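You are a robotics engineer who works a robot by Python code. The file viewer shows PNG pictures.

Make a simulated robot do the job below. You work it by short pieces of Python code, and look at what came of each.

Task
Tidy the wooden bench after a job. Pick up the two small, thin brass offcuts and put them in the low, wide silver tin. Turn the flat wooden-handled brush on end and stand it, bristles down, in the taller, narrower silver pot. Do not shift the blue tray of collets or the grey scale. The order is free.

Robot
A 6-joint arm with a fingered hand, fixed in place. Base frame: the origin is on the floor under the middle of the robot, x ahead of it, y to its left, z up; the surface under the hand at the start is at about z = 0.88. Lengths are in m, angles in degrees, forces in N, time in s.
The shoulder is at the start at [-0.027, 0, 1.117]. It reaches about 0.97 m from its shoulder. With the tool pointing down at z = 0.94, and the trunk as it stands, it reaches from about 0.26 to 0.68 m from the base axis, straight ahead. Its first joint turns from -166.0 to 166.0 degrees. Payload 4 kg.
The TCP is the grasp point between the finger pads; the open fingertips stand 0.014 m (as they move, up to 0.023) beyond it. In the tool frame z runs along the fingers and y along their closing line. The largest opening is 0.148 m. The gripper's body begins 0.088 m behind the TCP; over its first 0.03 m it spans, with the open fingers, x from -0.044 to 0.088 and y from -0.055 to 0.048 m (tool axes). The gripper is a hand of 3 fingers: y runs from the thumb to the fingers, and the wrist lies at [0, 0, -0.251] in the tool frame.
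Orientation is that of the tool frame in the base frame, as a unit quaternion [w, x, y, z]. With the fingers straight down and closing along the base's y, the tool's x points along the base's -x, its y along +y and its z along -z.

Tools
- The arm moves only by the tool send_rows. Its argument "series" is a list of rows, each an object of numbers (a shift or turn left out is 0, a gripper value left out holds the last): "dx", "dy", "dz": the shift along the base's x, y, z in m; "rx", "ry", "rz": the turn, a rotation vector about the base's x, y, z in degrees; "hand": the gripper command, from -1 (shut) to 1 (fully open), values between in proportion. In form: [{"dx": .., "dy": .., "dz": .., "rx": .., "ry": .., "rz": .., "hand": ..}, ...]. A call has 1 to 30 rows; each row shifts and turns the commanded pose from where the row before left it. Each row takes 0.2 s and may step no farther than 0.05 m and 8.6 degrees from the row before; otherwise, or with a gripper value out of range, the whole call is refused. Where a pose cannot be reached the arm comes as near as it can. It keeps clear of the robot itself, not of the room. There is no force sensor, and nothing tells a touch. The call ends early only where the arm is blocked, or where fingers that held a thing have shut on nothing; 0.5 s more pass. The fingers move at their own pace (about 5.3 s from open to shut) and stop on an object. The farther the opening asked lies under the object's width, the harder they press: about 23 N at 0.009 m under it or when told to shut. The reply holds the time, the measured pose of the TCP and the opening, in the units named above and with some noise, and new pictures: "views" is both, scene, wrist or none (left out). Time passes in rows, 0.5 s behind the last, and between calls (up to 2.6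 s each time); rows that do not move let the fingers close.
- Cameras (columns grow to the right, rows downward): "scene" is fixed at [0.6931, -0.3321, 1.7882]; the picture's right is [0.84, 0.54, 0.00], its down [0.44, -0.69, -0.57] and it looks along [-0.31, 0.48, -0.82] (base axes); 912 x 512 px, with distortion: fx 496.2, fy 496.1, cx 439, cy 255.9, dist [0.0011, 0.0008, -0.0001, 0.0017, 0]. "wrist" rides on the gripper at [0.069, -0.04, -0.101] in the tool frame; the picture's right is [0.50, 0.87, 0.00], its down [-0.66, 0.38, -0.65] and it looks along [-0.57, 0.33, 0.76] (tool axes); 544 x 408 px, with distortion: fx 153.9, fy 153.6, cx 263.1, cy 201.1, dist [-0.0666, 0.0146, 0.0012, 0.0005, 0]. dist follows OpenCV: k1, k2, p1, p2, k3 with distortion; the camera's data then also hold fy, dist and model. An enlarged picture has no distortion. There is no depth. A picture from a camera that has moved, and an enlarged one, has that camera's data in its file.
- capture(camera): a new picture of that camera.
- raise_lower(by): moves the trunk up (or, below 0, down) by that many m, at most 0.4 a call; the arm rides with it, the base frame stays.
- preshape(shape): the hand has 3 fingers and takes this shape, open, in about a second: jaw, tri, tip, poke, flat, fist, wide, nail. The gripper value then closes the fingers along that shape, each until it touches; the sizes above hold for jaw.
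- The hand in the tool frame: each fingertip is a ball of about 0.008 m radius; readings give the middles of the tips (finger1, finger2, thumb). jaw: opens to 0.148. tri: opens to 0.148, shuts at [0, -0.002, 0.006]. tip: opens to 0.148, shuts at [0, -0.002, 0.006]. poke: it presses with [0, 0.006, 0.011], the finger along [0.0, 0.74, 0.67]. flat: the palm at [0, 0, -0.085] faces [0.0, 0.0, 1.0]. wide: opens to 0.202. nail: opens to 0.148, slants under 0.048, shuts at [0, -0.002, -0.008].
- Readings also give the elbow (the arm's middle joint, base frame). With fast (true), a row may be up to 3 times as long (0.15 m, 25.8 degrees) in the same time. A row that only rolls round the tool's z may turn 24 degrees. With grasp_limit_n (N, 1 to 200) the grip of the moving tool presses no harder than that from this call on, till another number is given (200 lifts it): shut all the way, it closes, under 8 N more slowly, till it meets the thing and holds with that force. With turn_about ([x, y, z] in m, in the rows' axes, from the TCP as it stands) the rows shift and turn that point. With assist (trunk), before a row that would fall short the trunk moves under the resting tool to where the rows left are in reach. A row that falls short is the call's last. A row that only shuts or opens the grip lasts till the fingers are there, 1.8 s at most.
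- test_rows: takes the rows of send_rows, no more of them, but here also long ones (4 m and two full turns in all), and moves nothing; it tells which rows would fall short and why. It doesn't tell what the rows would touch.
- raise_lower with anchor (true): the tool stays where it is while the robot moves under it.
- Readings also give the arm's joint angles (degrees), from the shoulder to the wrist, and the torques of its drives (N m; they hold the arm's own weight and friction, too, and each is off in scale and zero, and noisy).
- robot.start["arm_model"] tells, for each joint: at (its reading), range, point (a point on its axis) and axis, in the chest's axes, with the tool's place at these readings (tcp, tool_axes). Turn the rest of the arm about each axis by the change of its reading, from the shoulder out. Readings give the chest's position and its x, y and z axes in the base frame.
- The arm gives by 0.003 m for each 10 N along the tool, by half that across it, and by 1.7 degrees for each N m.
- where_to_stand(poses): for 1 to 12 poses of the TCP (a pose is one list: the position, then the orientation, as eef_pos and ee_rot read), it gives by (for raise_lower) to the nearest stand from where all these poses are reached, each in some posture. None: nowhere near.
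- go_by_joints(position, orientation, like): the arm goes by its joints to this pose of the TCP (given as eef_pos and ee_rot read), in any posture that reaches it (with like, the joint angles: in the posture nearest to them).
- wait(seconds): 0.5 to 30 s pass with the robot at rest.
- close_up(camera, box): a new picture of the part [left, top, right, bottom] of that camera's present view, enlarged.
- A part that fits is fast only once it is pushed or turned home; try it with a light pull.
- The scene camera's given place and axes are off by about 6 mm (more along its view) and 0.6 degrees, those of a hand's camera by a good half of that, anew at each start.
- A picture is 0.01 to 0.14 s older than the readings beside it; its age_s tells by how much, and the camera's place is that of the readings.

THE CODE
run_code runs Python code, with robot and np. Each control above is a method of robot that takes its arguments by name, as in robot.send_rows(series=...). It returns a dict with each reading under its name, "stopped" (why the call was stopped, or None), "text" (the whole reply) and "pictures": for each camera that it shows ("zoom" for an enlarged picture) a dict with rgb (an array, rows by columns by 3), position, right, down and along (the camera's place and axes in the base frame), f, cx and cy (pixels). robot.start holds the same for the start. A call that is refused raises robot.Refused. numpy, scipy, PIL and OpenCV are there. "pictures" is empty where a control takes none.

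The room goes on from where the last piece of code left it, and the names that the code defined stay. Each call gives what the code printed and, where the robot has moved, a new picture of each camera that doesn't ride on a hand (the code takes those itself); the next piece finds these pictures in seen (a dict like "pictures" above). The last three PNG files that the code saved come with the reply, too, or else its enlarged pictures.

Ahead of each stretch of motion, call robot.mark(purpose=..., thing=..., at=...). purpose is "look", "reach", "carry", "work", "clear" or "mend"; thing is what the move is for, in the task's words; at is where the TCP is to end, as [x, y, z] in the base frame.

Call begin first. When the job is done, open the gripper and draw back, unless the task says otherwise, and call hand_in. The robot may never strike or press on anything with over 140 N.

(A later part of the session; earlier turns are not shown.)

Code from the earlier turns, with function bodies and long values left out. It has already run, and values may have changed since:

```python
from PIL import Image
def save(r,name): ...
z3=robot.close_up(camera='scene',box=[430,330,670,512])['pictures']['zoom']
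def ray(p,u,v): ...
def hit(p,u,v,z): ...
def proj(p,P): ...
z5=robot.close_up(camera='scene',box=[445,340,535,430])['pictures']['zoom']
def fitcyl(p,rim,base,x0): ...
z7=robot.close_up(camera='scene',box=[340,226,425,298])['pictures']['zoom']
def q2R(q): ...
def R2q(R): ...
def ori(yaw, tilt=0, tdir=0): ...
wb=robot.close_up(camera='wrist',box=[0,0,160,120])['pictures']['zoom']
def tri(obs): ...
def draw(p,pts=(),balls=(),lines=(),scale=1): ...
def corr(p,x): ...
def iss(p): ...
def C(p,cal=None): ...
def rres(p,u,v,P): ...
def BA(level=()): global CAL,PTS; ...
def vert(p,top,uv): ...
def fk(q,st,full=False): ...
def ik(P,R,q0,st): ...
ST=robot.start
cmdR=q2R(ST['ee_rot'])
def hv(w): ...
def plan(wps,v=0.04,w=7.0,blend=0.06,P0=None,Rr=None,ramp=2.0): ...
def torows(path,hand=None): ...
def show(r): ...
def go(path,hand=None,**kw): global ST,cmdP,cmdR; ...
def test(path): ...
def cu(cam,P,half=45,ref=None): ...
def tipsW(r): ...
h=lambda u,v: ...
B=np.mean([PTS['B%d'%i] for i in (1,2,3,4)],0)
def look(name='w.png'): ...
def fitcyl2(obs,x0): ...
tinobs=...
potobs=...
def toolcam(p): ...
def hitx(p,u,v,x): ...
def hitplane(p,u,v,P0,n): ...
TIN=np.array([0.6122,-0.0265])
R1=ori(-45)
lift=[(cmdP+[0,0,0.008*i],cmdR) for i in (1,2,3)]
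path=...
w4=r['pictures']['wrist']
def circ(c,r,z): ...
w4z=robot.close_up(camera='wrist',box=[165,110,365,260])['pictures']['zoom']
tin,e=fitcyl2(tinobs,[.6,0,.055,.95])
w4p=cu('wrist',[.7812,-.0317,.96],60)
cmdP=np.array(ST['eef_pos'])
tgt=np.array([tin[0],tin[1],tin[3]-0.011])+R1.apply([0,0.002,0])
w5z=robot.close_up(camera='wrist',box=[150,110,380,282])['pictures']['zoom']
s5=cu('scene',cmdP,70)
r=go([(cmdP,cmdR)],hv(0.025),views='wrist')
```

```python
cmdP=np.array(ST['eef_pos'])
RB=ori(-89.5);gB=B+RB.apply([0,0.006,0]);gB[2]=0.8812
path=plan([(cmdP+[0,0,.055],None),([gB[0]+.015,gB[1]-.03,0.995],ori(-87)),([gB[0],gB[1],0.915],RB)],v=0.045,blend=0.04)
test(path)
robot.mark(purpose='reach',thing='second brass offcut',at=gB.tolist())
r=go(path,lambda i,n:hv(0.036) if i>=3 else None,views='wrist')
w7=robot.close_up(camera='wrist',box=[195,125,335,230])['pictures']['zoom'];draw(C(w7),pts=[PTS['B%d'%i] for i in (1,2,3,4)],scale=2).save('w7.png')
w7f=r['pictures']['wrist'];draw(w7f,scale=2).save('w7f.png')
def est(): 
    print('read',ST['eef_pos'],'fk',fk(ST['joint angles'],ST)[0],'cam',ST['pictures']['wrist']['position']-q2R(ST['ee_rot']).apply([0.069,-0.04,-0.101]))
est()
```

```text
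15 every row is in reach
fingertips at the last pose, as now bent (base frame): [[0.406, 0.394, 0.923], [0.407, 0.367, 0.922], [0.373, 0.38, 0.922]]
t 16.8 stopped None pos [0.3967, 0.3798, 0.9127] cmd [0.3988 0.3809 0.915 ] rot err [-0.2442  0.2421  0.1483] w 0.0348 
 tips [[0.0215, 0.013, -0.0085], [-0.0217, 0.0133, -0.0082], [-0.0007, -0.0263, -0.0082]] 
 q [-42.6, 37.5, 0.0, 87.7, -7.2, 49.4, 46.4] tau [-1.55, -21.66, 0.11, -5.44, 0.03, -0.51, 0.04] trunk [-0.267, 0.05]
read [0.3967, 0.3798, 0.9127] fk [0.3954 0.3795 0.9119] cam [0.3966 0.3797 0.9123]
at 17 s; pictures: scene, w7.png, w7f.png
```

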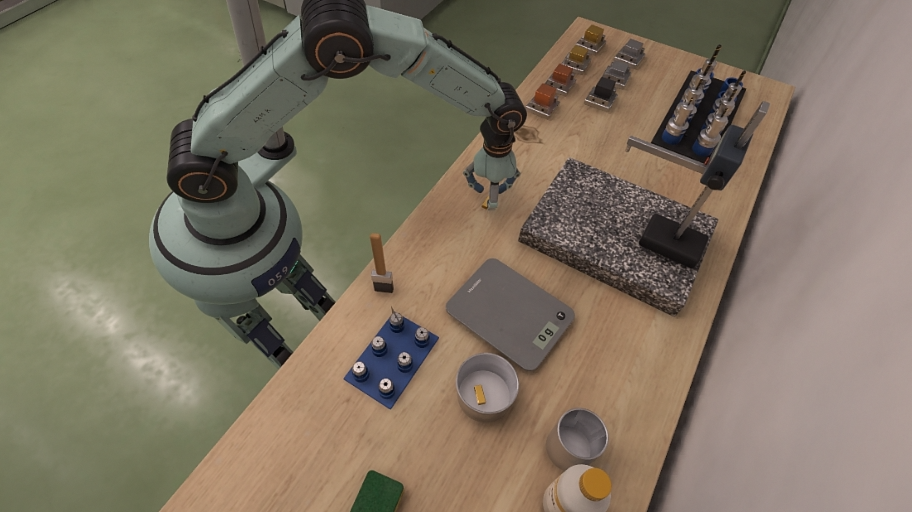

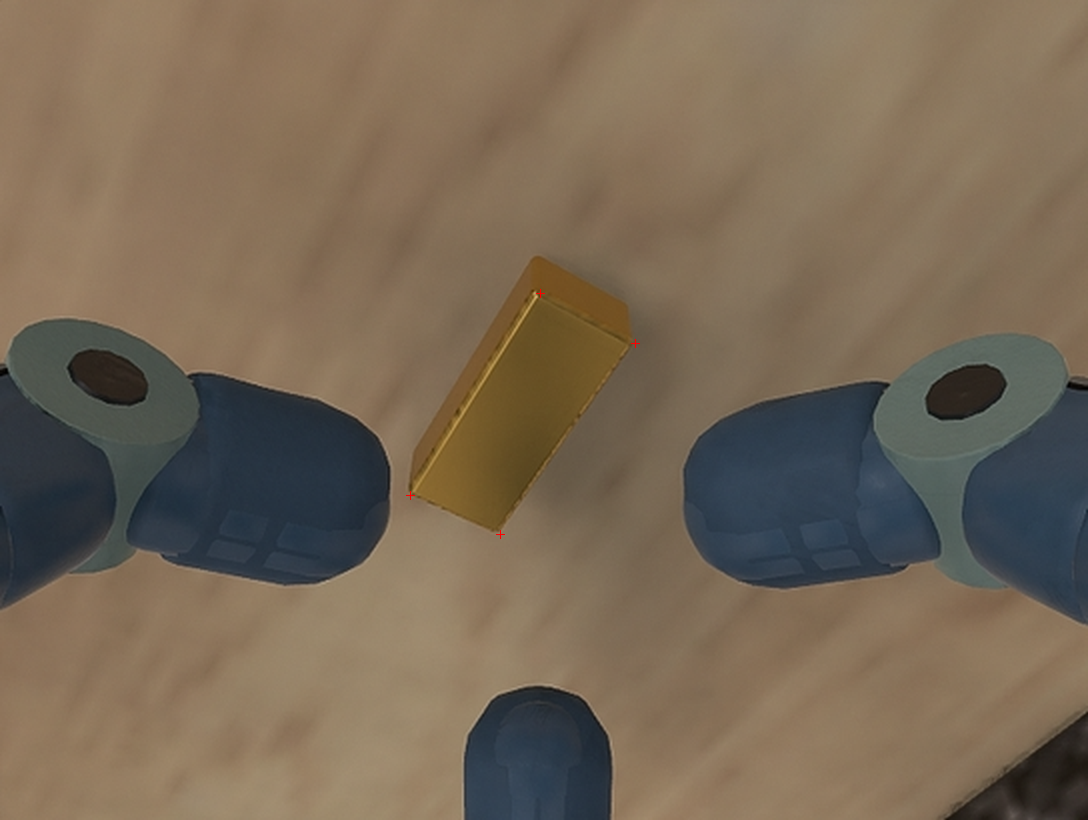

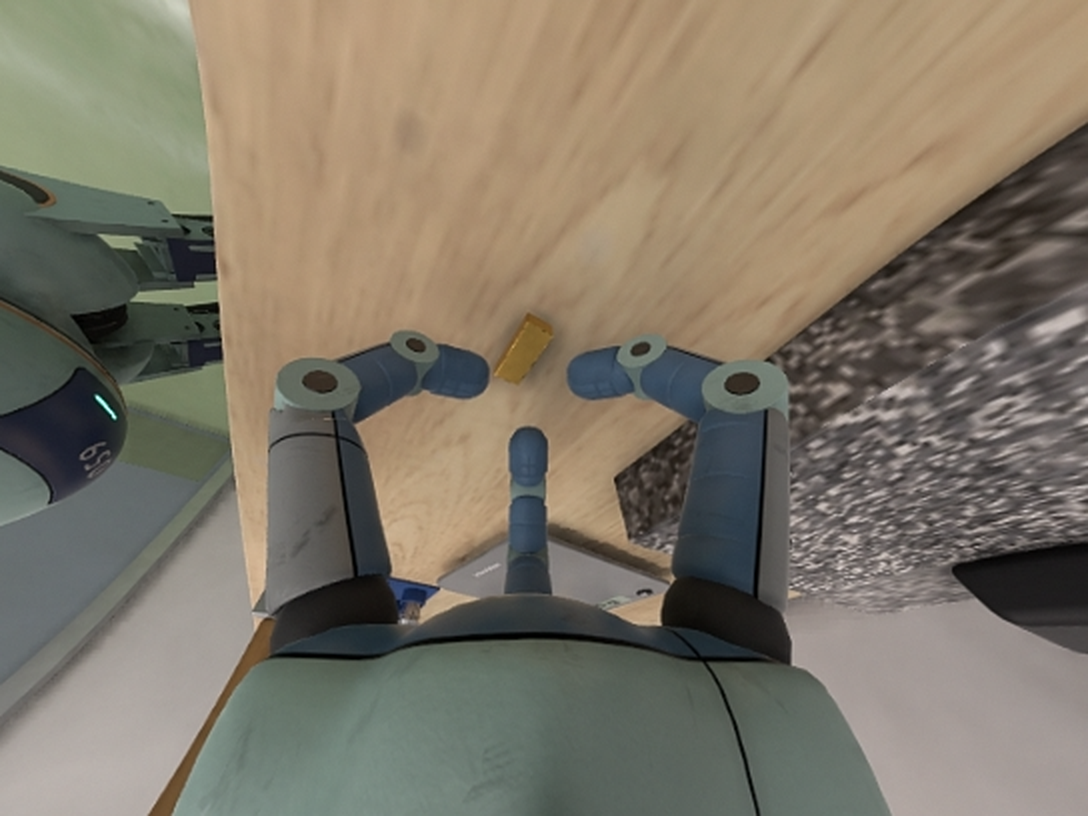

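```python
cmdP=np.array(ST['eef_pos'])+[0.0003,0.0002,0.0003]
robot.mark(purpose='reach',thing='second brass offcut',at=gB.tolist())
r=go(plan([(gB,RB)],v=0.014),views='wrist');est()
w8=look('w8.png')
z5b=robot.close_up(camera='scene',box=[445,340,535,430])['pictures']['zoom']
Image.fromarray((z5['rgb']//2+z5b['rgb']//2)).save('tincmp.png')
```

```text
t 18.2 stopped None pos [0.3985, 0.381, 0.8829] cmd [0.3988 0.3809 0.8812] rot err [-0.0821  0.2428  0.1483] w 0.0348 
 tips [[0.0215, 0.013, -0.0085], [-0.0217, 0.0133, -0.0082], [-0.0007, -0.0263, -0.0082]] 
 q [-42.2, 40.5, 0.0, 87.7, -7.4, 46.3, 46.4] tau [-1.86, -21.5, 0.33, -4.97, -0.12, -0.51, 0.11] trunk [-0.267, 0.05]
read [0.3985, 0.381, 0.8829] fk [0.3974 0.3803 0.8818] cam [0.3992 0.3822 0.8826]
at 18 s; pictures: scene, w8.png, tincmp.png
```

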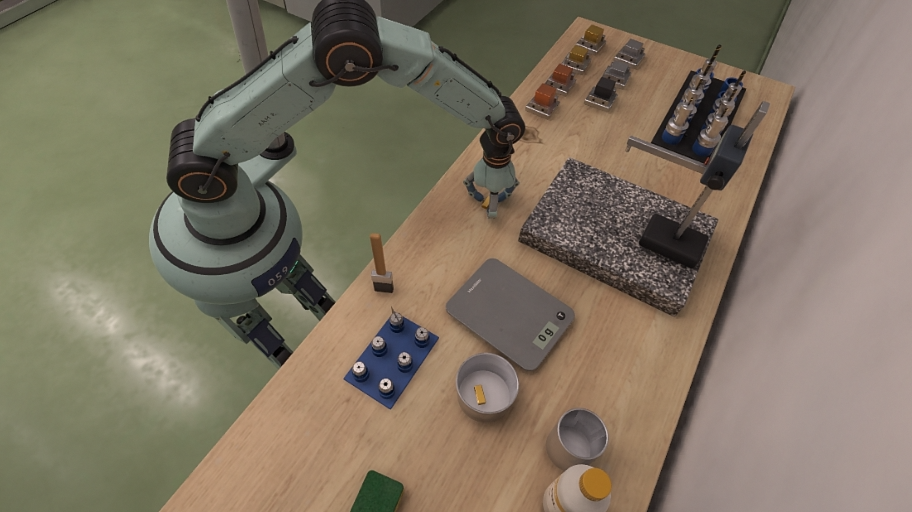

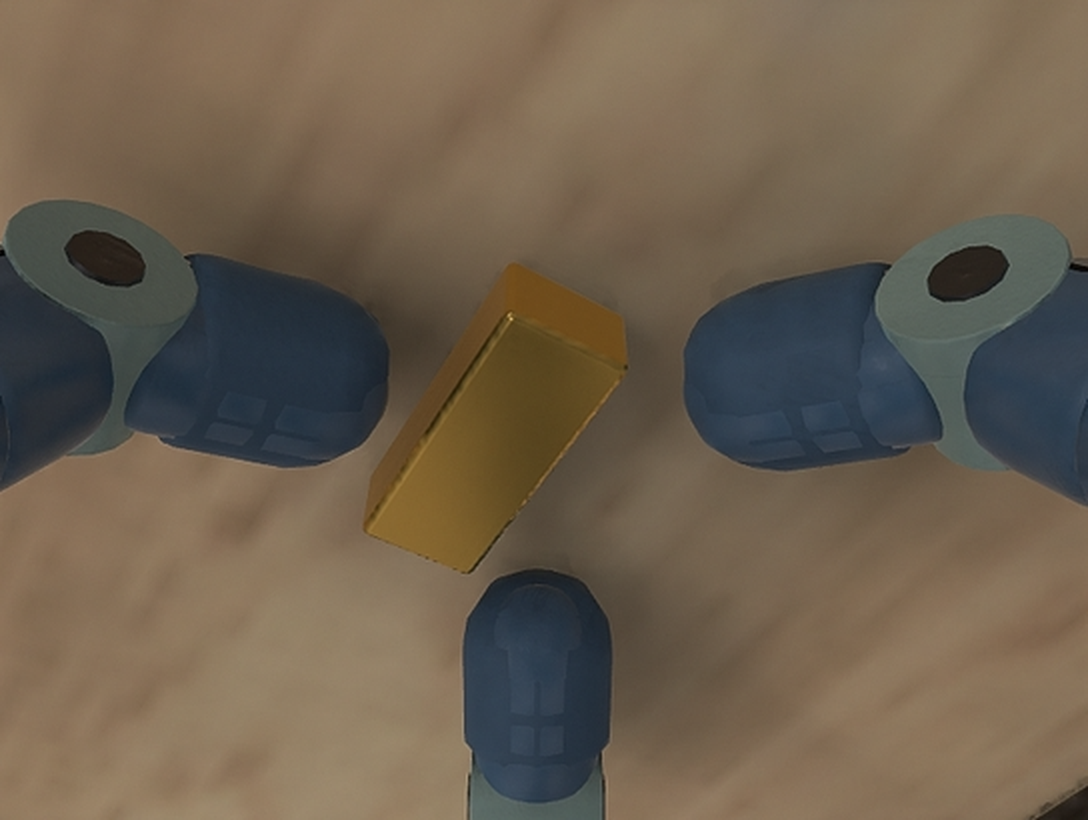

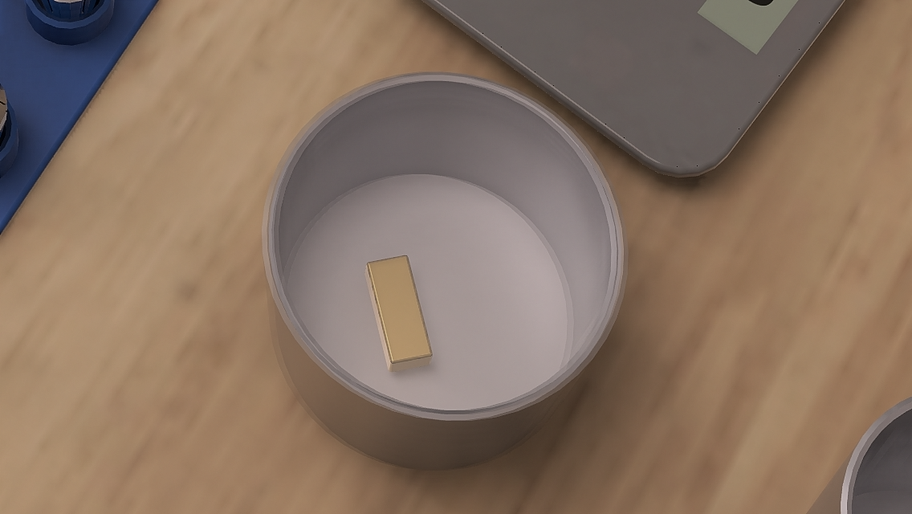

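```python
r=go([(cmdP,cmdR)]*2,lambda i,n:-1 if i==0 else None,grasp_limit_n=5,views='wrist')
w9=look('w9.png')
# brush geometry with the calibrated cameras
cz=C(z7)
bb=[hit(cz,*q,0.8815) for q in [(398,464),(529,478),(537,445)]];print('bristle base',bb)
for z in (.94,.945,.95,.955): 
    f=[hit(cz,*q,z) for q in [(382,311),(524,327),(517,366),(373,351)]];print(z,np.mean(f,0),np.degrees(np.arctan2(*(f[2]-f[3])[1::-1])),np.linalg.norm(f[2]-f[3]),np.linalg.norm(f[1]-f[2]))
print('base centre',(bb[0]+bb[2])/2)
for z in (1.06,1.065,1.07,1.075): print(z,hit(cz,404,67,z),np.linalg.norm(hit(cz,366,78,z)-hit(cz,445,85,z)))
print(tri([(cz,524,327),(C(wb),222,205)]),tri([(cz,382,311),(C(wb),161,92)]),tri([(cz,373,351),(C(wb),131,89)]))
potobs.append((w4p,[h(*q) for q in [(565,404),(440,421),(700,424),(776,492),(720,568),(620,597),(530,603)]],[]))
pot,e=fitcyl2(potobs,[.77,-.03,.04,.98]);print('pot',pot,e)
q=ST['joint angles']
for tilt in (60,70,75,80,90):
    Rg=ori(-64,tilt,-64)
    for P in ([0.319,0.061,1.04]-0.08*Rg.apply([0,0,1]),[0.319,0.061,1.04],[0.319,0.061,1.16]):
        qq,e=ik(np.array(P),Rg,[-50,0,0,120,-60,80,20],ST);print(tilt,qq.round(0),round(e,3))
    for az in (-45,-25,0):
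        qq,e=ik(np.array([.781,-.032,1.045]),ori(az,tilt,az),[-10,30,0,80,-100,50,90],ST);print('   pot',az,qq.round(0),round(e,3))
```

```text
t 19.7 stopped None pos [0.3985, 0.381, 0.8829] cmd [0.3988 0.3809 0.8812] rot err [-0.0821  0.2428  0.1483] w 0.0164 
 tips [[0.0102, 0.0062, -0.0086], [-0.0102, 0.006, -0.0094], [0.0001, -0.0183, -0.0088]] 
 q [-42.2, 40.5, 0.0, 87.7, -7.4, 46.2, 46.4] tau [-1.84, -21.57, 0.23, -5.25, -0.05, -0.33, 0.07] trunk [-0.267, 0.05]
bristle base [array([0.3069, 0.0443, 0.8815]), array([0.3423, 0.061 , 0.8815]), array([0.3378, 0.0715, 0.8815])]
0.94 [0.3199 0.0607 0.94  ] 25.255185483068203 0.04108980376329077 0.013031628669580705
0.945 [0.3221 0.0584 0.945 ] 25.255185483068175 0.04084743678302542 0.01295476199708985
0.95 [0.3243 0.0561 0.95  ] 25.255185483068175 0.040605069802760026 0.012877895324598997
0.955 [0.3266 0.0538 0.955 ] 25.255185483068317 0.04036270282249468 0.01280102865210807
base centre [0.3224 0.0579 0.8815]
1.06 [0.3154 0.0656 1.06  ] 0.02036692125115132
1.065 [0.318  0.0629 1.065 ] 0.020226976541952615
1.07 [0.3206 0.0602 1.07  ] 0.020087031832753833
1.075 [0.3232 0.0574 1.075 ] 0.019947087123555154
(array([0.3381, 0.072 , 0.9464]), [0.0003, 0.0003]) (array([0.301 , 0.0556, 0.9454]), [0.0, 0.0]) (array([0.307 , 0.0434, 0.9459]), [0.0, 0.0])
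pot [ 0.7812 -0.032   0.0403  0.9817] 0.0038700710840839717
60 [-57.  13.   0. 125. -53.  86.  62.] 0.0
60 [-47.  15.  -0. 132. -62.  77.  65.] 0.0
60 [-49.   0.   0. 126. -58.  89.  48.] 0.0
   pot -45 [-11.  50.  -0.  57. -73.  50.   9.] 0.0
   pot -25 [ -6.  41.  -0.  75. -91.  27.  17.] 0.0
   pot 0 [   3.   38.    0.   81. -202.    8.  111.] 0.0
70 [-59.  22.  -0. 125. -56.  92.  69.] 0.0
70 [-49.  21.   0. 131. -65.  84.  72.] 0.0
70 [-51.   5.   0. 127. -63.  94.  55.] 0.0
   pot -45 [-12.  51.   0.  62. -89.  53.  24.] 0.0
   pot -25 [  -7.   42.    0.   80. -118.   34.   44.] 0.0
   pot 0 [   3.   39.    0.   87. -188.   24.   96.] 0.0
75 [-60.  26.  -0. 124. -57.  95.  72.] 0.0
75 [-49.  25.   0. 131. -66.  88.  75.] 0.0
75 [-51.   8.  -0. 128. -65.  97.  58.] 0.0
   pot -45 [-12.  52.   0.  63. -96.  56.  31.] 0.0
   pot -25 [  -7.   43.    0.   82. -127.   40.   52.] 0.0
   pot 0 [   3.   40.   -0.   89. -186.   32.   95.] 0.0
80 [-60.  30.  -0. 123. -57.  98.  75.] 0.0
80 [-50.  29.  -0. 130. -67.  92.  78.] 0.0
80 [-52.  11.   0. 129. -67. 100.  61.] 0.0
   pot -45 [ -13.   54.   -0.   64. -103.   59.   36.] 0.0
   pot -25 [  -7.   45.    0.   83. -133.   46.   58.] 0.0
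   pot 0 [   3.   42.   -0.   90. -185.   40.   94.] 0.0
90 [-60.  39.  -0. 122. -59. 104.  81.] 0.0
90 [-49.  36.   0. 129. -68.  99.  83.] 0.0
90 [-51.  17.  -0. 130. -70. 107.  67.] 0.0
   pot -45 [ -13.   58.   -0.   64. -113.   67.   44.] 0.0
   pot -25 [  -7.   49.   -0.   83. -141.   58.   65.] 0.0
   pot 0 [   3.   46.    0.   90. -184.   54.   93.] 0.0
at 20 s; pictures: scene, w9.png
```

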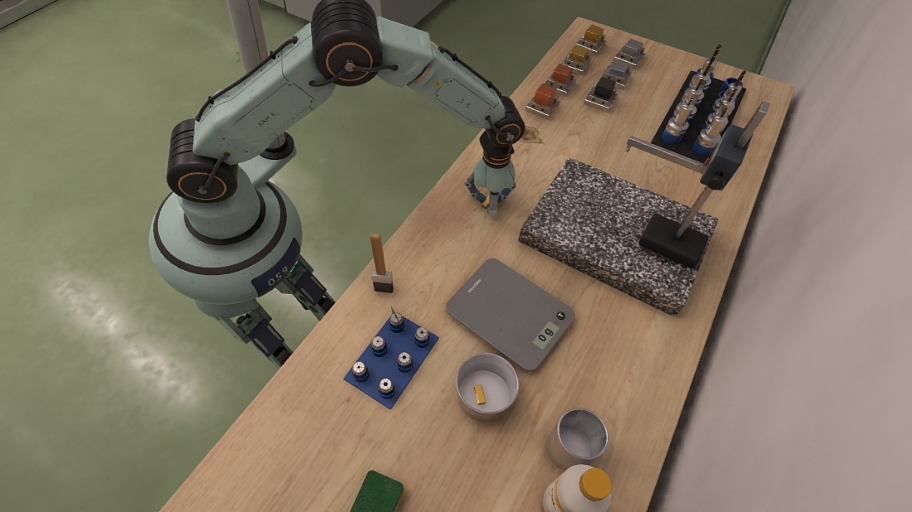

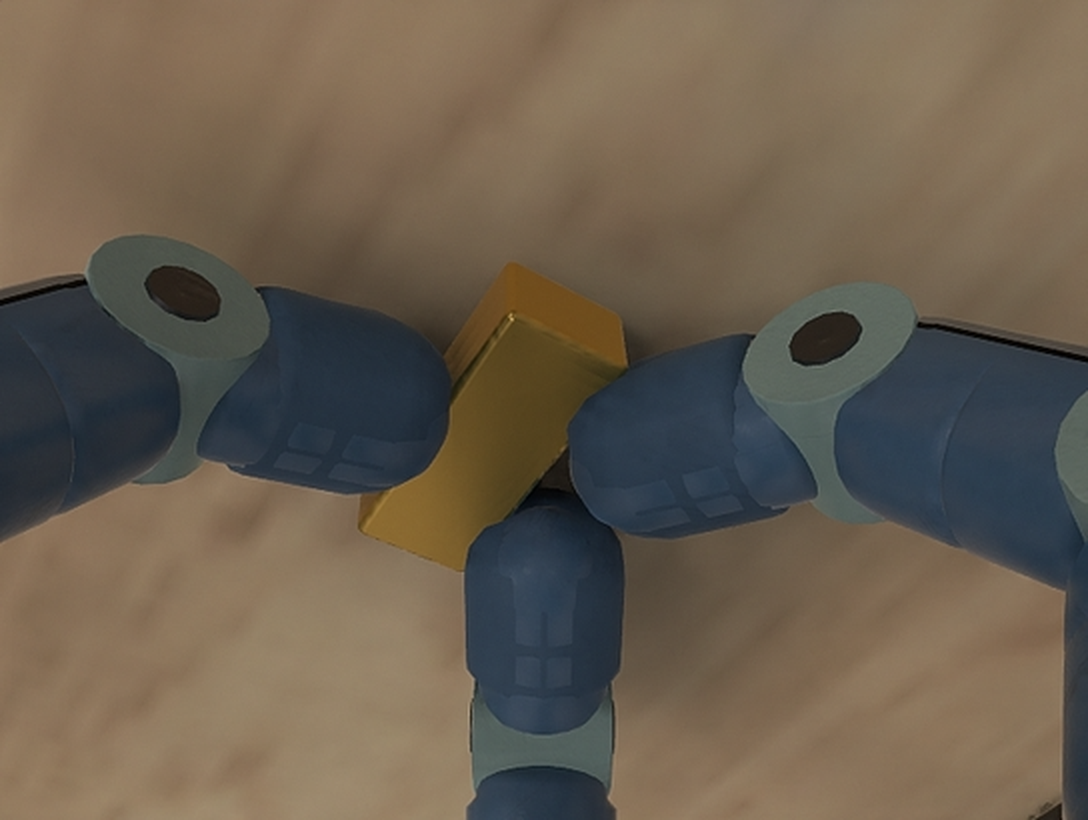

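```python
TIN=np.array([0.6107,-0.028]);R2=ori(-70)
tg2=np.array([*TIN,0.9425])+R2.apply([0,0.005,0])
cmdP=np.array([0.3988,0.3812,0.8826])
lift=[(cmdP+[0,0,0.008*i],cmdR) for i in (1,2,3)]
path=lift+plan([([cmdP[0]+.003,cmdP[1]-.015,0.985],None),([tg2[0]-.03,tg2[1]+.055,1.0],ori(-72)),([tg2[0]-.002,tg2[1]-.001,0.972],R2)],P0=lift[-1][0],v=0.04,blend=0.05)
test(path)
robot.mark(purpose='carry',thing='second brass offcut',at=tg2.tolist())
r=go(path,views='wrist');est()
w10=robot.close_up(camera='wrist',box=[165,110,365,260])['pictures']['zoom'];draw(C(w10),lines=[circ(TIN,.0542,.9517)],scale=2).save('w10.png')
```

```text
19 every row is in reach
fingertips at the last pose, as now bent (base frame): [[0.617, -0.016, 0.981], [0.624, -0.034, 0.981], [0.596, -0.034, 0.98]]
t 24.0 stopped None pos [0.6158, -0.0293, 0.9726] cmd [ 0.6134 -0.0273  0.972 ] rot err [-0.0563  0.3192 -0.2094] w 0.0146 
 tips [[0.009, 0.0067, -0.0089], [-0.0092, 0.0073, -0.0092], [0.0001, -0.0183, -0.0088]] 
 q [2.7, 42.3, 0.0, 63.3, 0.4, 66.7, -22.8] tau [-0.14, -22.92, 0.25, -6.94, -0.14, -0.47, 0.1] trunk [-0.267, 0.05]
read [0.6158, -0.0293, 0.9726] fk [ 0.6138 -0.0296  0.9712] cam [ 0.615  -0.0299  0.9714]
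at 24 s; pictures: scene, w10.png
```

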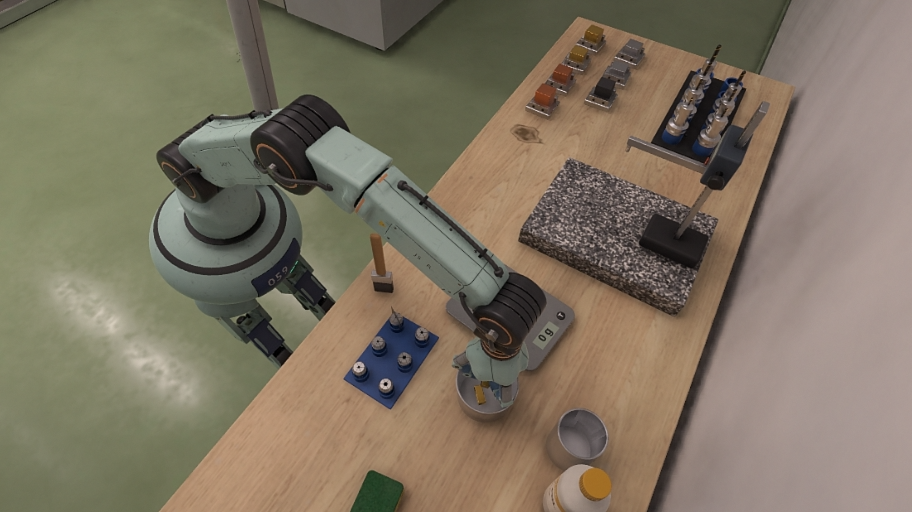

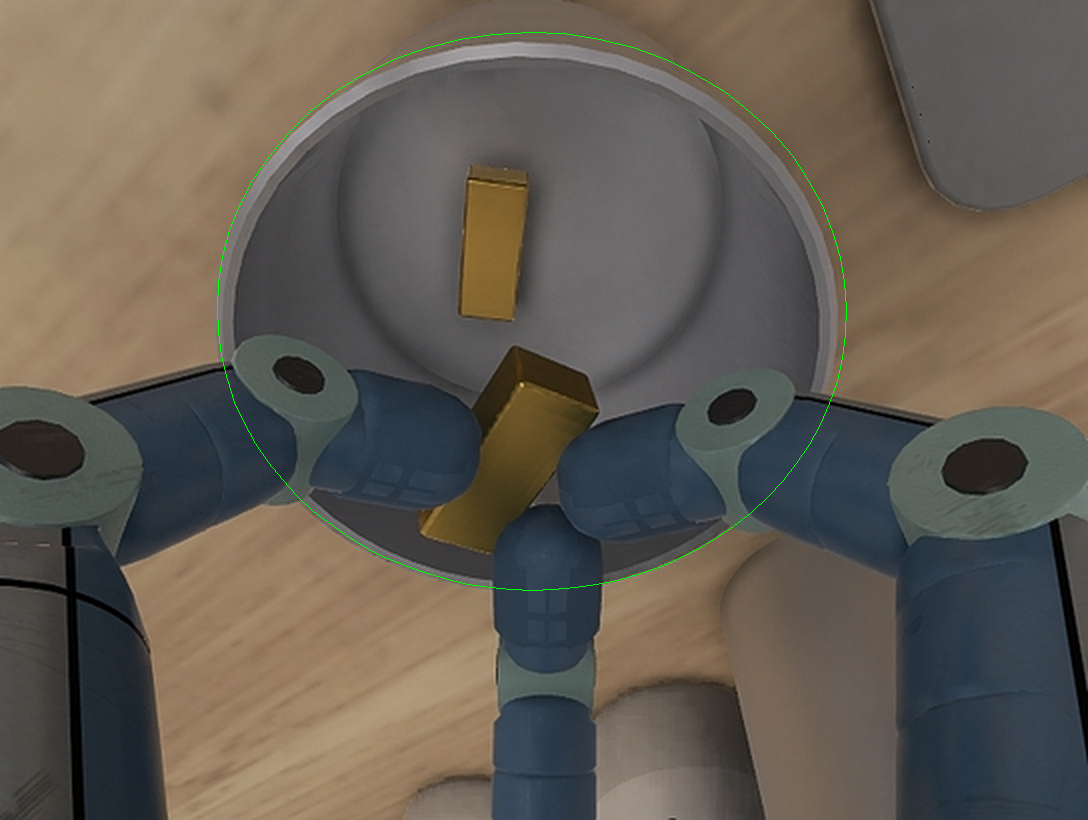

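```python
cmdP=np.array([0.6152,-0.0295,0.972]);tg2=np.array([0.6152,-0.0272,0.9428])
robot.mark(purpose='carry',thing='second brass offcut',at=tg2.tolist())
r=go(plan([(tg2,R2)],v=0.016))
robot.mark(purpose='clear',thing='second brass offcut',at=tg2.tolist())
r=go([(cmdP,cmdR)],hv(0.024),views='wrist');est()
w11=look('w11.png')
```

```text
t 25.1 stopped None pos [0.6132, -0.0252, 0.9426] cmd [ 0.6152 -0.0272  0.9428] rot err [-0.0563  0.3192 -0.2094] w 0.0146 
 tips [[0.009, 0.0067, -0.0089], [-0.0092, 0.0073, -0.0092], [0.0001, -0.0183, -0.0088]] 
 q [2.3, 43.7, 0.0, 65.6, 0.3, 62.9, -22.4] tau [0.08, -24.27, 0.33, -6.32, -0.08, -0.5, 0.08] trunk [-0.267, 0.05]
t 26.1 stopped None pos [0.6132, -0.0251, 0.9428] cmd [ 0.6152 -0.0272  0.9428] rot err [-0.0563  0.3192 -0.2094] w 0.0238 
 tips [[0.0183, 0.0097, -0.0077], [-0.0168, 0.01, -0.0074], [0.0009, -0.0199, -0.0085]] 
 q [2.3, 43.7, 0.0, 65.6, 0.3, 62.9, -22.3] tau [0.33, -23.67, 0.17, -6.35, -0.09, -0.38, 0.05] trunk [-0.267, 0.05]
read [0.6132, -0.0251, 0.9428] fk [ 0.612  -0.0255  0.9422] cam [ 0.613  -0.0249  0.9405]
at 26 s; pictures: scene, w11.png
```

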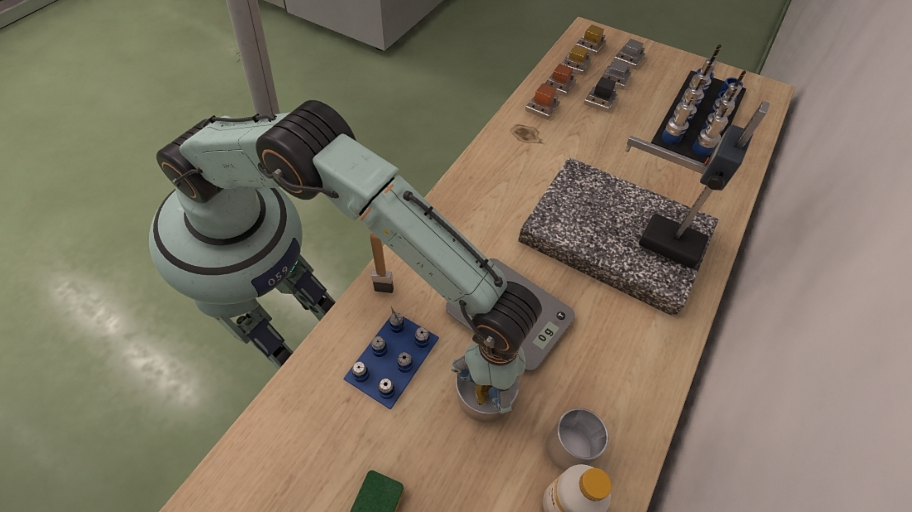

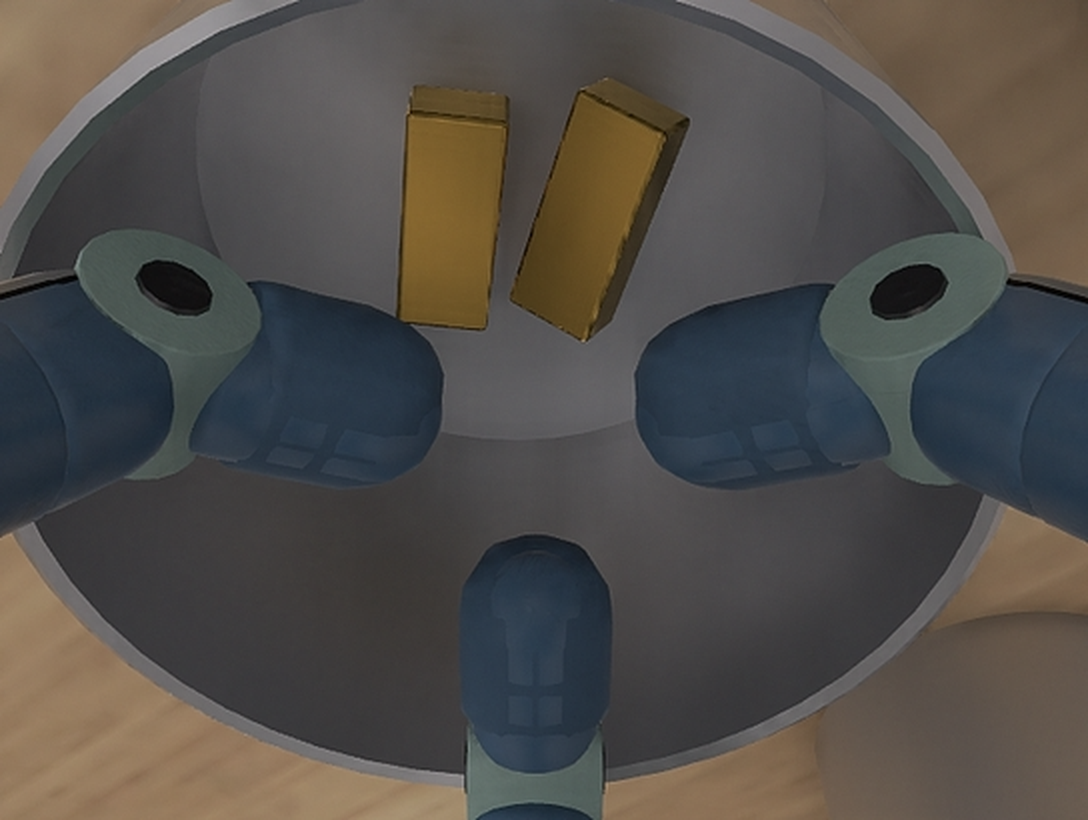

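```python
cmdP=np.array([0.6132,-0.0251,0.9425])
BR=np.array([0.3226,0.058,1.04]);AZ=-64.7;TILT=77
Rg=ori(AZ,TILT,AZ)
gP=BR-Rg.apply([0,-0.006,-0.002])
ap=np.array([np.cos(np.radians(AZ)),np.sin(np.radians(AZ)),0])
pre=gP-0.075*ap+[0,0,.008]
path=plan([(cmdP+[0,0,.06],None),([0.47,0.17,1.07],ori(-67,35,AZ)),(gP-0.135*ap+[0.03,0.012,.025],ori(AZ,70,AZ)),(pre,Rg)],v=0.04,w=7,blend=0.045)
def handpts(r=0.082):
    P=[]
    for a in (30,150,270):
        u=np.array([np.cos(np.radians(a)),np.sin(np.radians(a)),0])
        for rr,z in ((r,.006),(r-.004,-.018),(.04+.32*r,-.048),(.04,-.09)): P.append(u*rr+[0,0,z])
    P+=[[.085,-.05,-.11],[0,0,-.13],[0,0,-.25]]
    return np.array(P)
def dseg(P,c,ztop):
    return np.hypot(np.linalg.norm(P[:,:2]-c,axis=1),np.maximum(0,P[:,2]-ztop)).min()
q=np.array(ST['joint angles'])
for P,R in path:
    q,e=ik(P,R,q,ST);J=fk(q,ST,True)
    arm=np.concatenate([np.linspace(J[1],J[3],10),np.linspace(J[4],J[5],10)])
    H=R.apply(handpts())+P
    print(P.round(3),q.round(0),round(e,3),'hand-brush',round(dseg(H,BR[:2],1.075),3),'arm',round(dseg(arm,BR[:2],1.075),3),'zmin',H[:,2].min().round(3))
test(path)
```

```text
[ 0.613 -0.025  0.952] [  2.  43.   0.  65.   0.  64. -22.] 0.0 hand-brush 0.216 arm 0.236 zmin 0.946
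[ 0.612 -0.023  0.98 ] [  2.  41.  -0.  64.  -0.  66. -22.] 0.0 hand-brush 0.214 arm 0.245 zmin 0.973
[ 0.601 -0.008  1.004] [ -0.  37.  -0.  68.  -3.  66. -19.] 0.0 hand-brush 0.202 arm 0.261 zmin 0.994
[0.581 0.018 1.018] [ -5.  32.  -0.  75.  -9.  62. -12.] 0.0 hand-brush 0.184 arm 0.278 zmin 1.002
[0.559 0.048 1.028] [-11.  28.  -0.  82. -17.  60.  -3.] 0.0 hand-brush 0.166 arm 0.275 zmin 1.006
[0.537 0.078 1.038] [-17.  25.  -0.  87. -24.  60.   7.] 0.0 hand-brush 0.14 arm 0.275 zmin 1.011
[0.515 0.109 1.049] [-23.  23.  -0.  90. -31.  63.  16.] 0.0 hand-brush 0.119 arm 0.282 zmin 1.015
[0.493 0.138 1.059] [-29.  22.  -0.  92. -37.  66.  24.] 0.0 hand-brush 0.107 arm 0.295 zmin 1.02
[0.468 0.161 1.066] [-36.  22.  -0.  94. -42.  71.  32.] 0.0 hand-brush 0.099 arm 0.309 zmin 1.021
[0.439 0.174 1.069] [-41.  22.  -0.  98. -47.  75.  39.] 0.0 hand-brush 0.09 arm 0.317 zmin 1.018
[0.406 0.179 1.068] [-46.  22.  -0. 102. -51.  80.  47.] 0.0 hand-brush 0.084 arm 0.323 zmin 1.012
[0.374 0.183 1.067] [-51.  23.  -0. 106. -53.  85.  53.] 0.0 hand-brush 0.089 arm 0.331 zmin 1.006
[0.341 0.187 1.066] [-56.  25.  -0. 109. -54.  90.  59.] 0.0 hand-brush 0.105 arm 0.332 zmin 1.001
[0.315 0.183 1.063] [-59.  28.  -0. 112. -54.  94.  64.] 0.0 hand-brush 0.117 arm 0.332 zmin 0.995
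[0.3   0.163 1.057] [-60.  29.  -0. 117. -56.  96.  69.] 0.0 hand-brush 0.113 arm 0.331 zmin 0.987
[0.297 0.136 1.05 ] [-58.  29.   0. 121. -58.  95.  73.] 0.0 hand-brush 0.089 arm 0.318 zmin 0.98
[0.297 0.127 1.048] [-58.  29.   0. 123. -58.  95.  74.] 0.0 hand-brush 0.08 arm 0.311 zmin 0.977
17 every row is in reach
fingertips at the last pose, as now bent (base frame): [[0.302, 0.142, 1.032], [0.305, 0.135, 1.066], [0.276, 0.125, 1.049]]
at 26 s; pictures: scene
```

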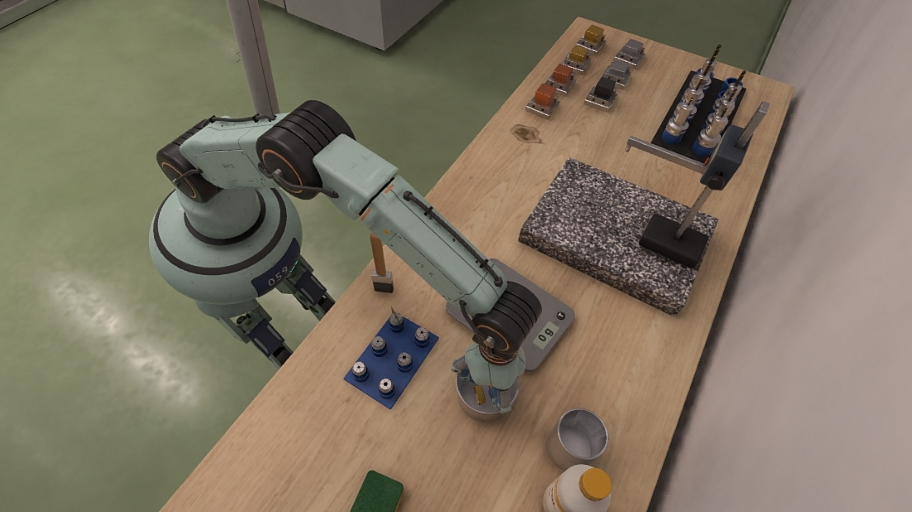

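```python
robot.mark(purpose='reach',thing='wooden-handled brush',at=gP.tolist())
r=go(path,lambda i,n:1.0 if i>=3 else None,grasp_limit_n=10,views='wrist');est()
w12=r['pictures']['wrist']
r2=robot.preshape(shape='jaw');print(r2['text'])
def brushlines(c,az=25.3,z0=0.8815):
    u=np.array([np.cos(np.radians(az)),np.sin(np.radians(az)),0]);v=np.array([-u[1],u[0],0]);L=[]
    for a,b,za,zb in ((.01,.0065,.064,.191),(.0204,.0065,.039,.064)):
        cs=[np.array([c[0],c[1],z0])+sa*a*u+sb*b*v for sa,sb in ((1,1),(1,-1),(-1,-1),(-1,1),(1,1))]
        L+=[[p+[0,0,za] for p in cs],[p+[0,0,zb] for p in cs]]+[np.linspace(p+[0,0,za],p+[0,0,zb],8) for p in cs[:4]]
    return L
draw(C(w12),scale=2).save('w12.png')
w12z=cu('wrist',BR+[0,0,-.03],100);draw(C(w12z),lines=brushlines(BR),scale=2).save('w12z.png')
```

```text
t 30.1 stopped None pos [0.2965, 0.1255, 1.0475] cmd [0.2968 0.1266 1.0476] rot err [-0.1351 -0.1282  0.0513] w 0.1476 
 tips [[0.0716, 0.0405, 0.0057], [-0.0713, 0.0406, 0.006], [0.0007, -0.082, 0.005]] 
 q [-57.8, 29.6, 0.0, 123.1, -58.1, 95.1, 74.2] tau [-1.32, -15.53, 0.23, -2.84, -0.33, 0.47, 0.04] trunk [-0.267, 0.05]
read [0.2965, 0.1255, 1.0475] fk [0.2952 0.1262 1.0463] cam [0.2971 0.126  1.0477]
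t: 31.0
eef_pos: [0.2966, 0.1254, 1.0472]
ee_rot: [0.527, 0.418, 0.661, -0.333]
gripper_width: 0.1476
shape: jaw
fingertips: [[0.0716, 0.0405, 0.0057], [-0.0713, 0.0406, 0.006], [0.0007, -0.082, 0.005]]
joint angles: [-57.7, 29.6, 0.0, 123.1, -58.1, 95.1, 74.1]
joint torques: [-1.61, -15.83, 0.27, -2.65, -0.39, 0.57, 0.04]
elbow: [0.1332, 0.1844, 1.405]
trunk travel left (down, up): [-0.267, 0.05]
chest position: [-0.0581, -0.0002, 1.1202]
chest axes: [[0.9901, 0.0, -0.1403], [0.0, 1.0, 0.0], [0.1403, 0.0, 0.9901]]
at 31 s; pictures: scene, w12.png, w12z.png
```

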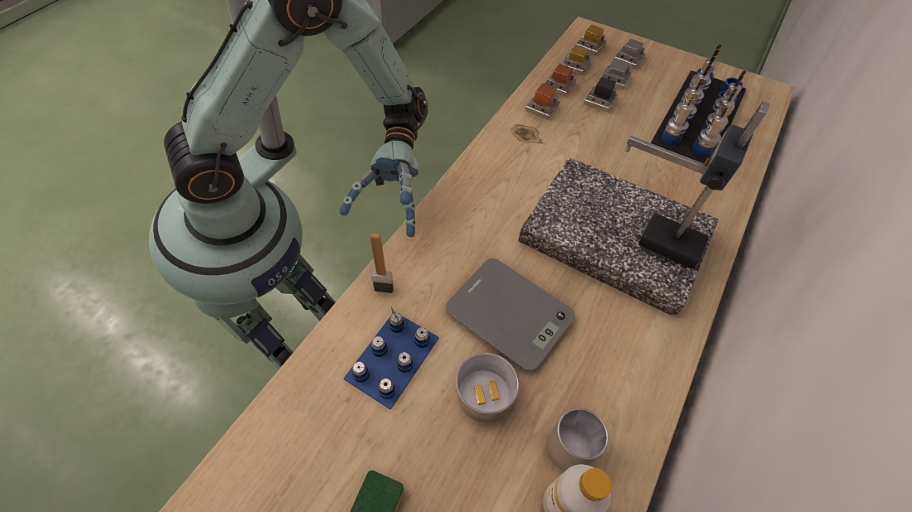

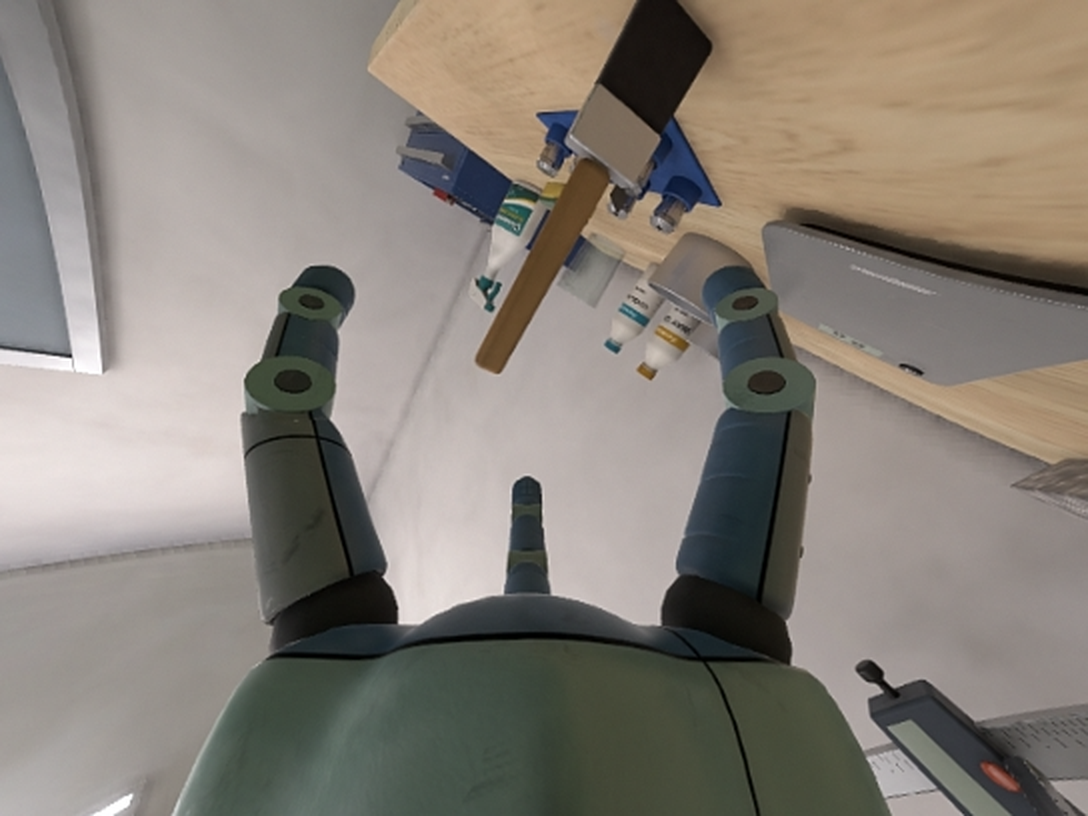

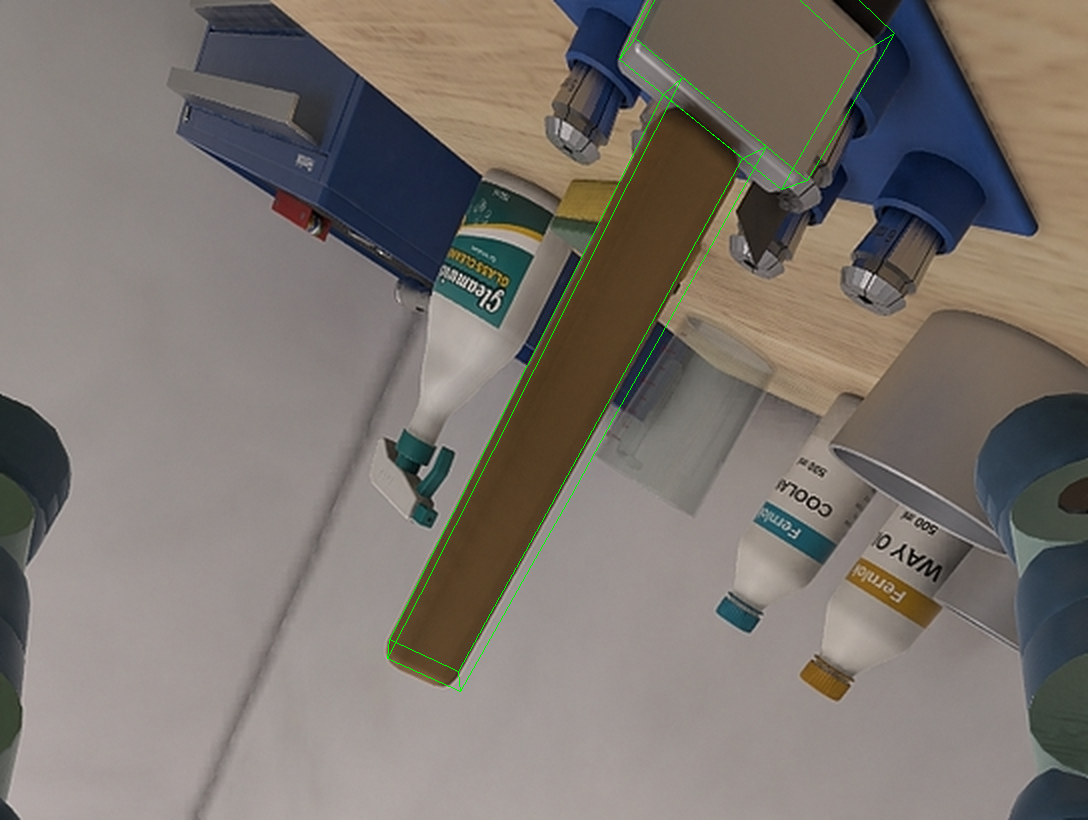

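```python
print('bottle cap',tri([(C(z3),588,430),(C(w12z),*h(822,688))]))
cmdP=np.array([0.2967,0.1258,1.0473])
robot.mark(purpose='reach',thing='wooden-handled brush',at=gP.tolist())
r=go(plan([(gP,Rg)],v=0.012),hv(0.062),views='wrist');est()
w13=robot.close_up(camera='wrist',box=[165,110,365,260])['pictures']['zoom'];draw(C(w13),lines=brushlines(BR),scale=2).save('w13.png')
s13=cu('scene',BR-[0,0,.03],75);draw(C(s13),balls=tipsW(ST)).save('s13.png')
print(Rg.inv().apply(BR-ST['eef_pos']))
```

```text
bottle cap (array([ 0.8106, -0.1188,  1.0839]), [0.0003, 0.0003])
t 33.2 stopped None pos [0.3292, 0.0604, 1.039] cmd [0.3289 0.0588 1.0396] rot err [-0.1246  0.0559  0.0009] w 0.0609 
 tips [[0.032, 0.0198, 0.0056], [-0.0321, 0.0194, 0.0063], [-0.0004, -0.0382, 0.0051]] 
 q [-48.0, 27.1, 0.0, 129.3, -66.8, 89.7, 75.4] tau [-1.56, -15.6, 0.2, -2.2, -0.34, 0.55, 0.09] trunk [-0.267, 0.05]
read [0.3292, 0.0604, 1.039] fk [0.3281 0.0595 1.039 ] cam [0.3304 0.0602 1.04  ]
[-0.0008 -0.007  -0.0009]
at 33 s; pictures: scene, w13.png, s13.png
```

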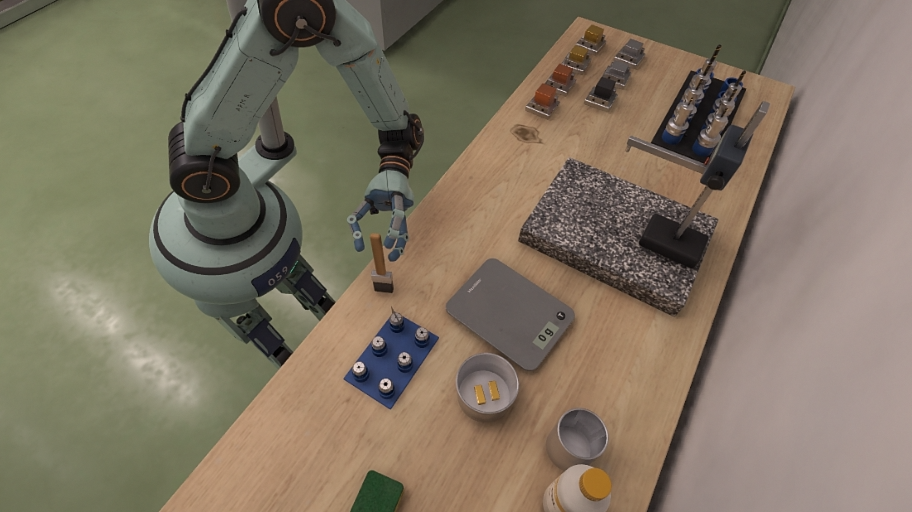

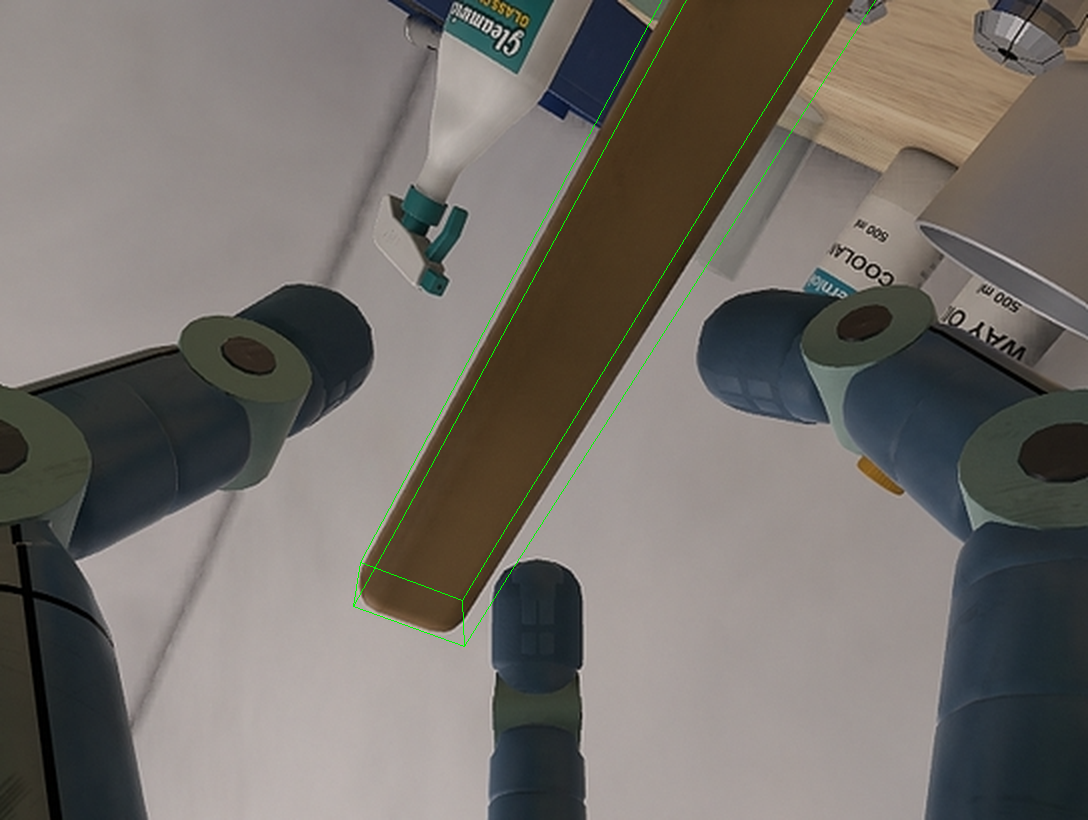

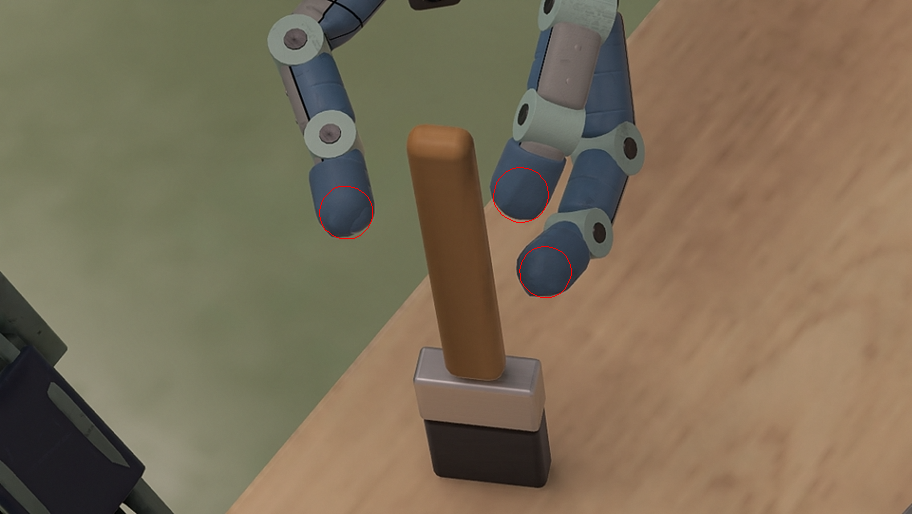

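```python
r=go([(cmdP,cmdR)]*2,lambda i,n:-1 if i==0 else None,grasp_limit_n=10,views='wrist');est()
w14=robot.close_up(camera='wrist',box=[165,110,365,260])['pictures']['zoom'];draw(C(w14),lines=brushlines(BR),scale=2).save('w14.png')
s14=cu('scene',BR-[0,0,.03],75);draw(C(s14),lines=brushlines(BR)).save('s14.png')
w14f=r['pictures']['wrist'];draw(C(w14f),lines=brushlines(BR),scale=2).save('w14f.png')
```

```text
t 35.7 stopped stopped in row 2: the held thing left the tool; the commanded pose is now the measured one pos [0.3291, 0.0603, 1.0391] cmd [0.3289 0.0588 1.0396] rot err [-0.1246  0.0559  0.0009] w 0.0093 
 tips [[0.0098, 0.0061, 0.0056], [-0.0099, 0.0048, 0.0059], [0.0004, -0.0126, 0.0057]] 
 q [-48.0, 27.1, 0.0, 129.3, -66.8, 89.7, 75.4] tau [-1.38, -15.01, 0.18, -2.36, -0.35, 0.56, 0.02] trunk [-0.267, 0.05]
t: 35.7
eef_pos: [0.3291, 0.0603, 1.0391]
ee_rot: [0.526, 0.418, 0.661, -0.334]
gripper_width: 0.0093
shape: jaw
fingertips: [[0.0098, 0.0061, 0.0056], [-0.0099, 0.0048, 0.0059], [0.0004, -0.0126, 0.0057]]
joint angles: [-48.0, 27.1, 0.0, 129.3, -66.8, 89.7, 75.4]
joint torques: [-1.38, -15.01, 0.18, -2.36, -0.35, 0.56, 0.02]
elbow: [0.1555, 0.1504, 1.4123]
joints allow a turn about the tool's z of: [90.0, -240.0]
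trunk travel left (down, up): [-0.267, 0.05]
chest position: [-0.0581, -0.0002, 1.1202]
chest axes: [[0.9901, 0.0, -0.1403], [0.0, 1.0, 0.0], [0.1403, 0.0, 0.9901]]
stopped in row 2: the held thing left the tool; the commanded pose is now the measured one
read [0.3291, 0.0603, 1.0391] fk [0.328  0.0594 1.039 ] cam [0.3303 0.0602 1.0401]
at 36 s; pictures: scene, w14.png, s14.png, w14f.png
```

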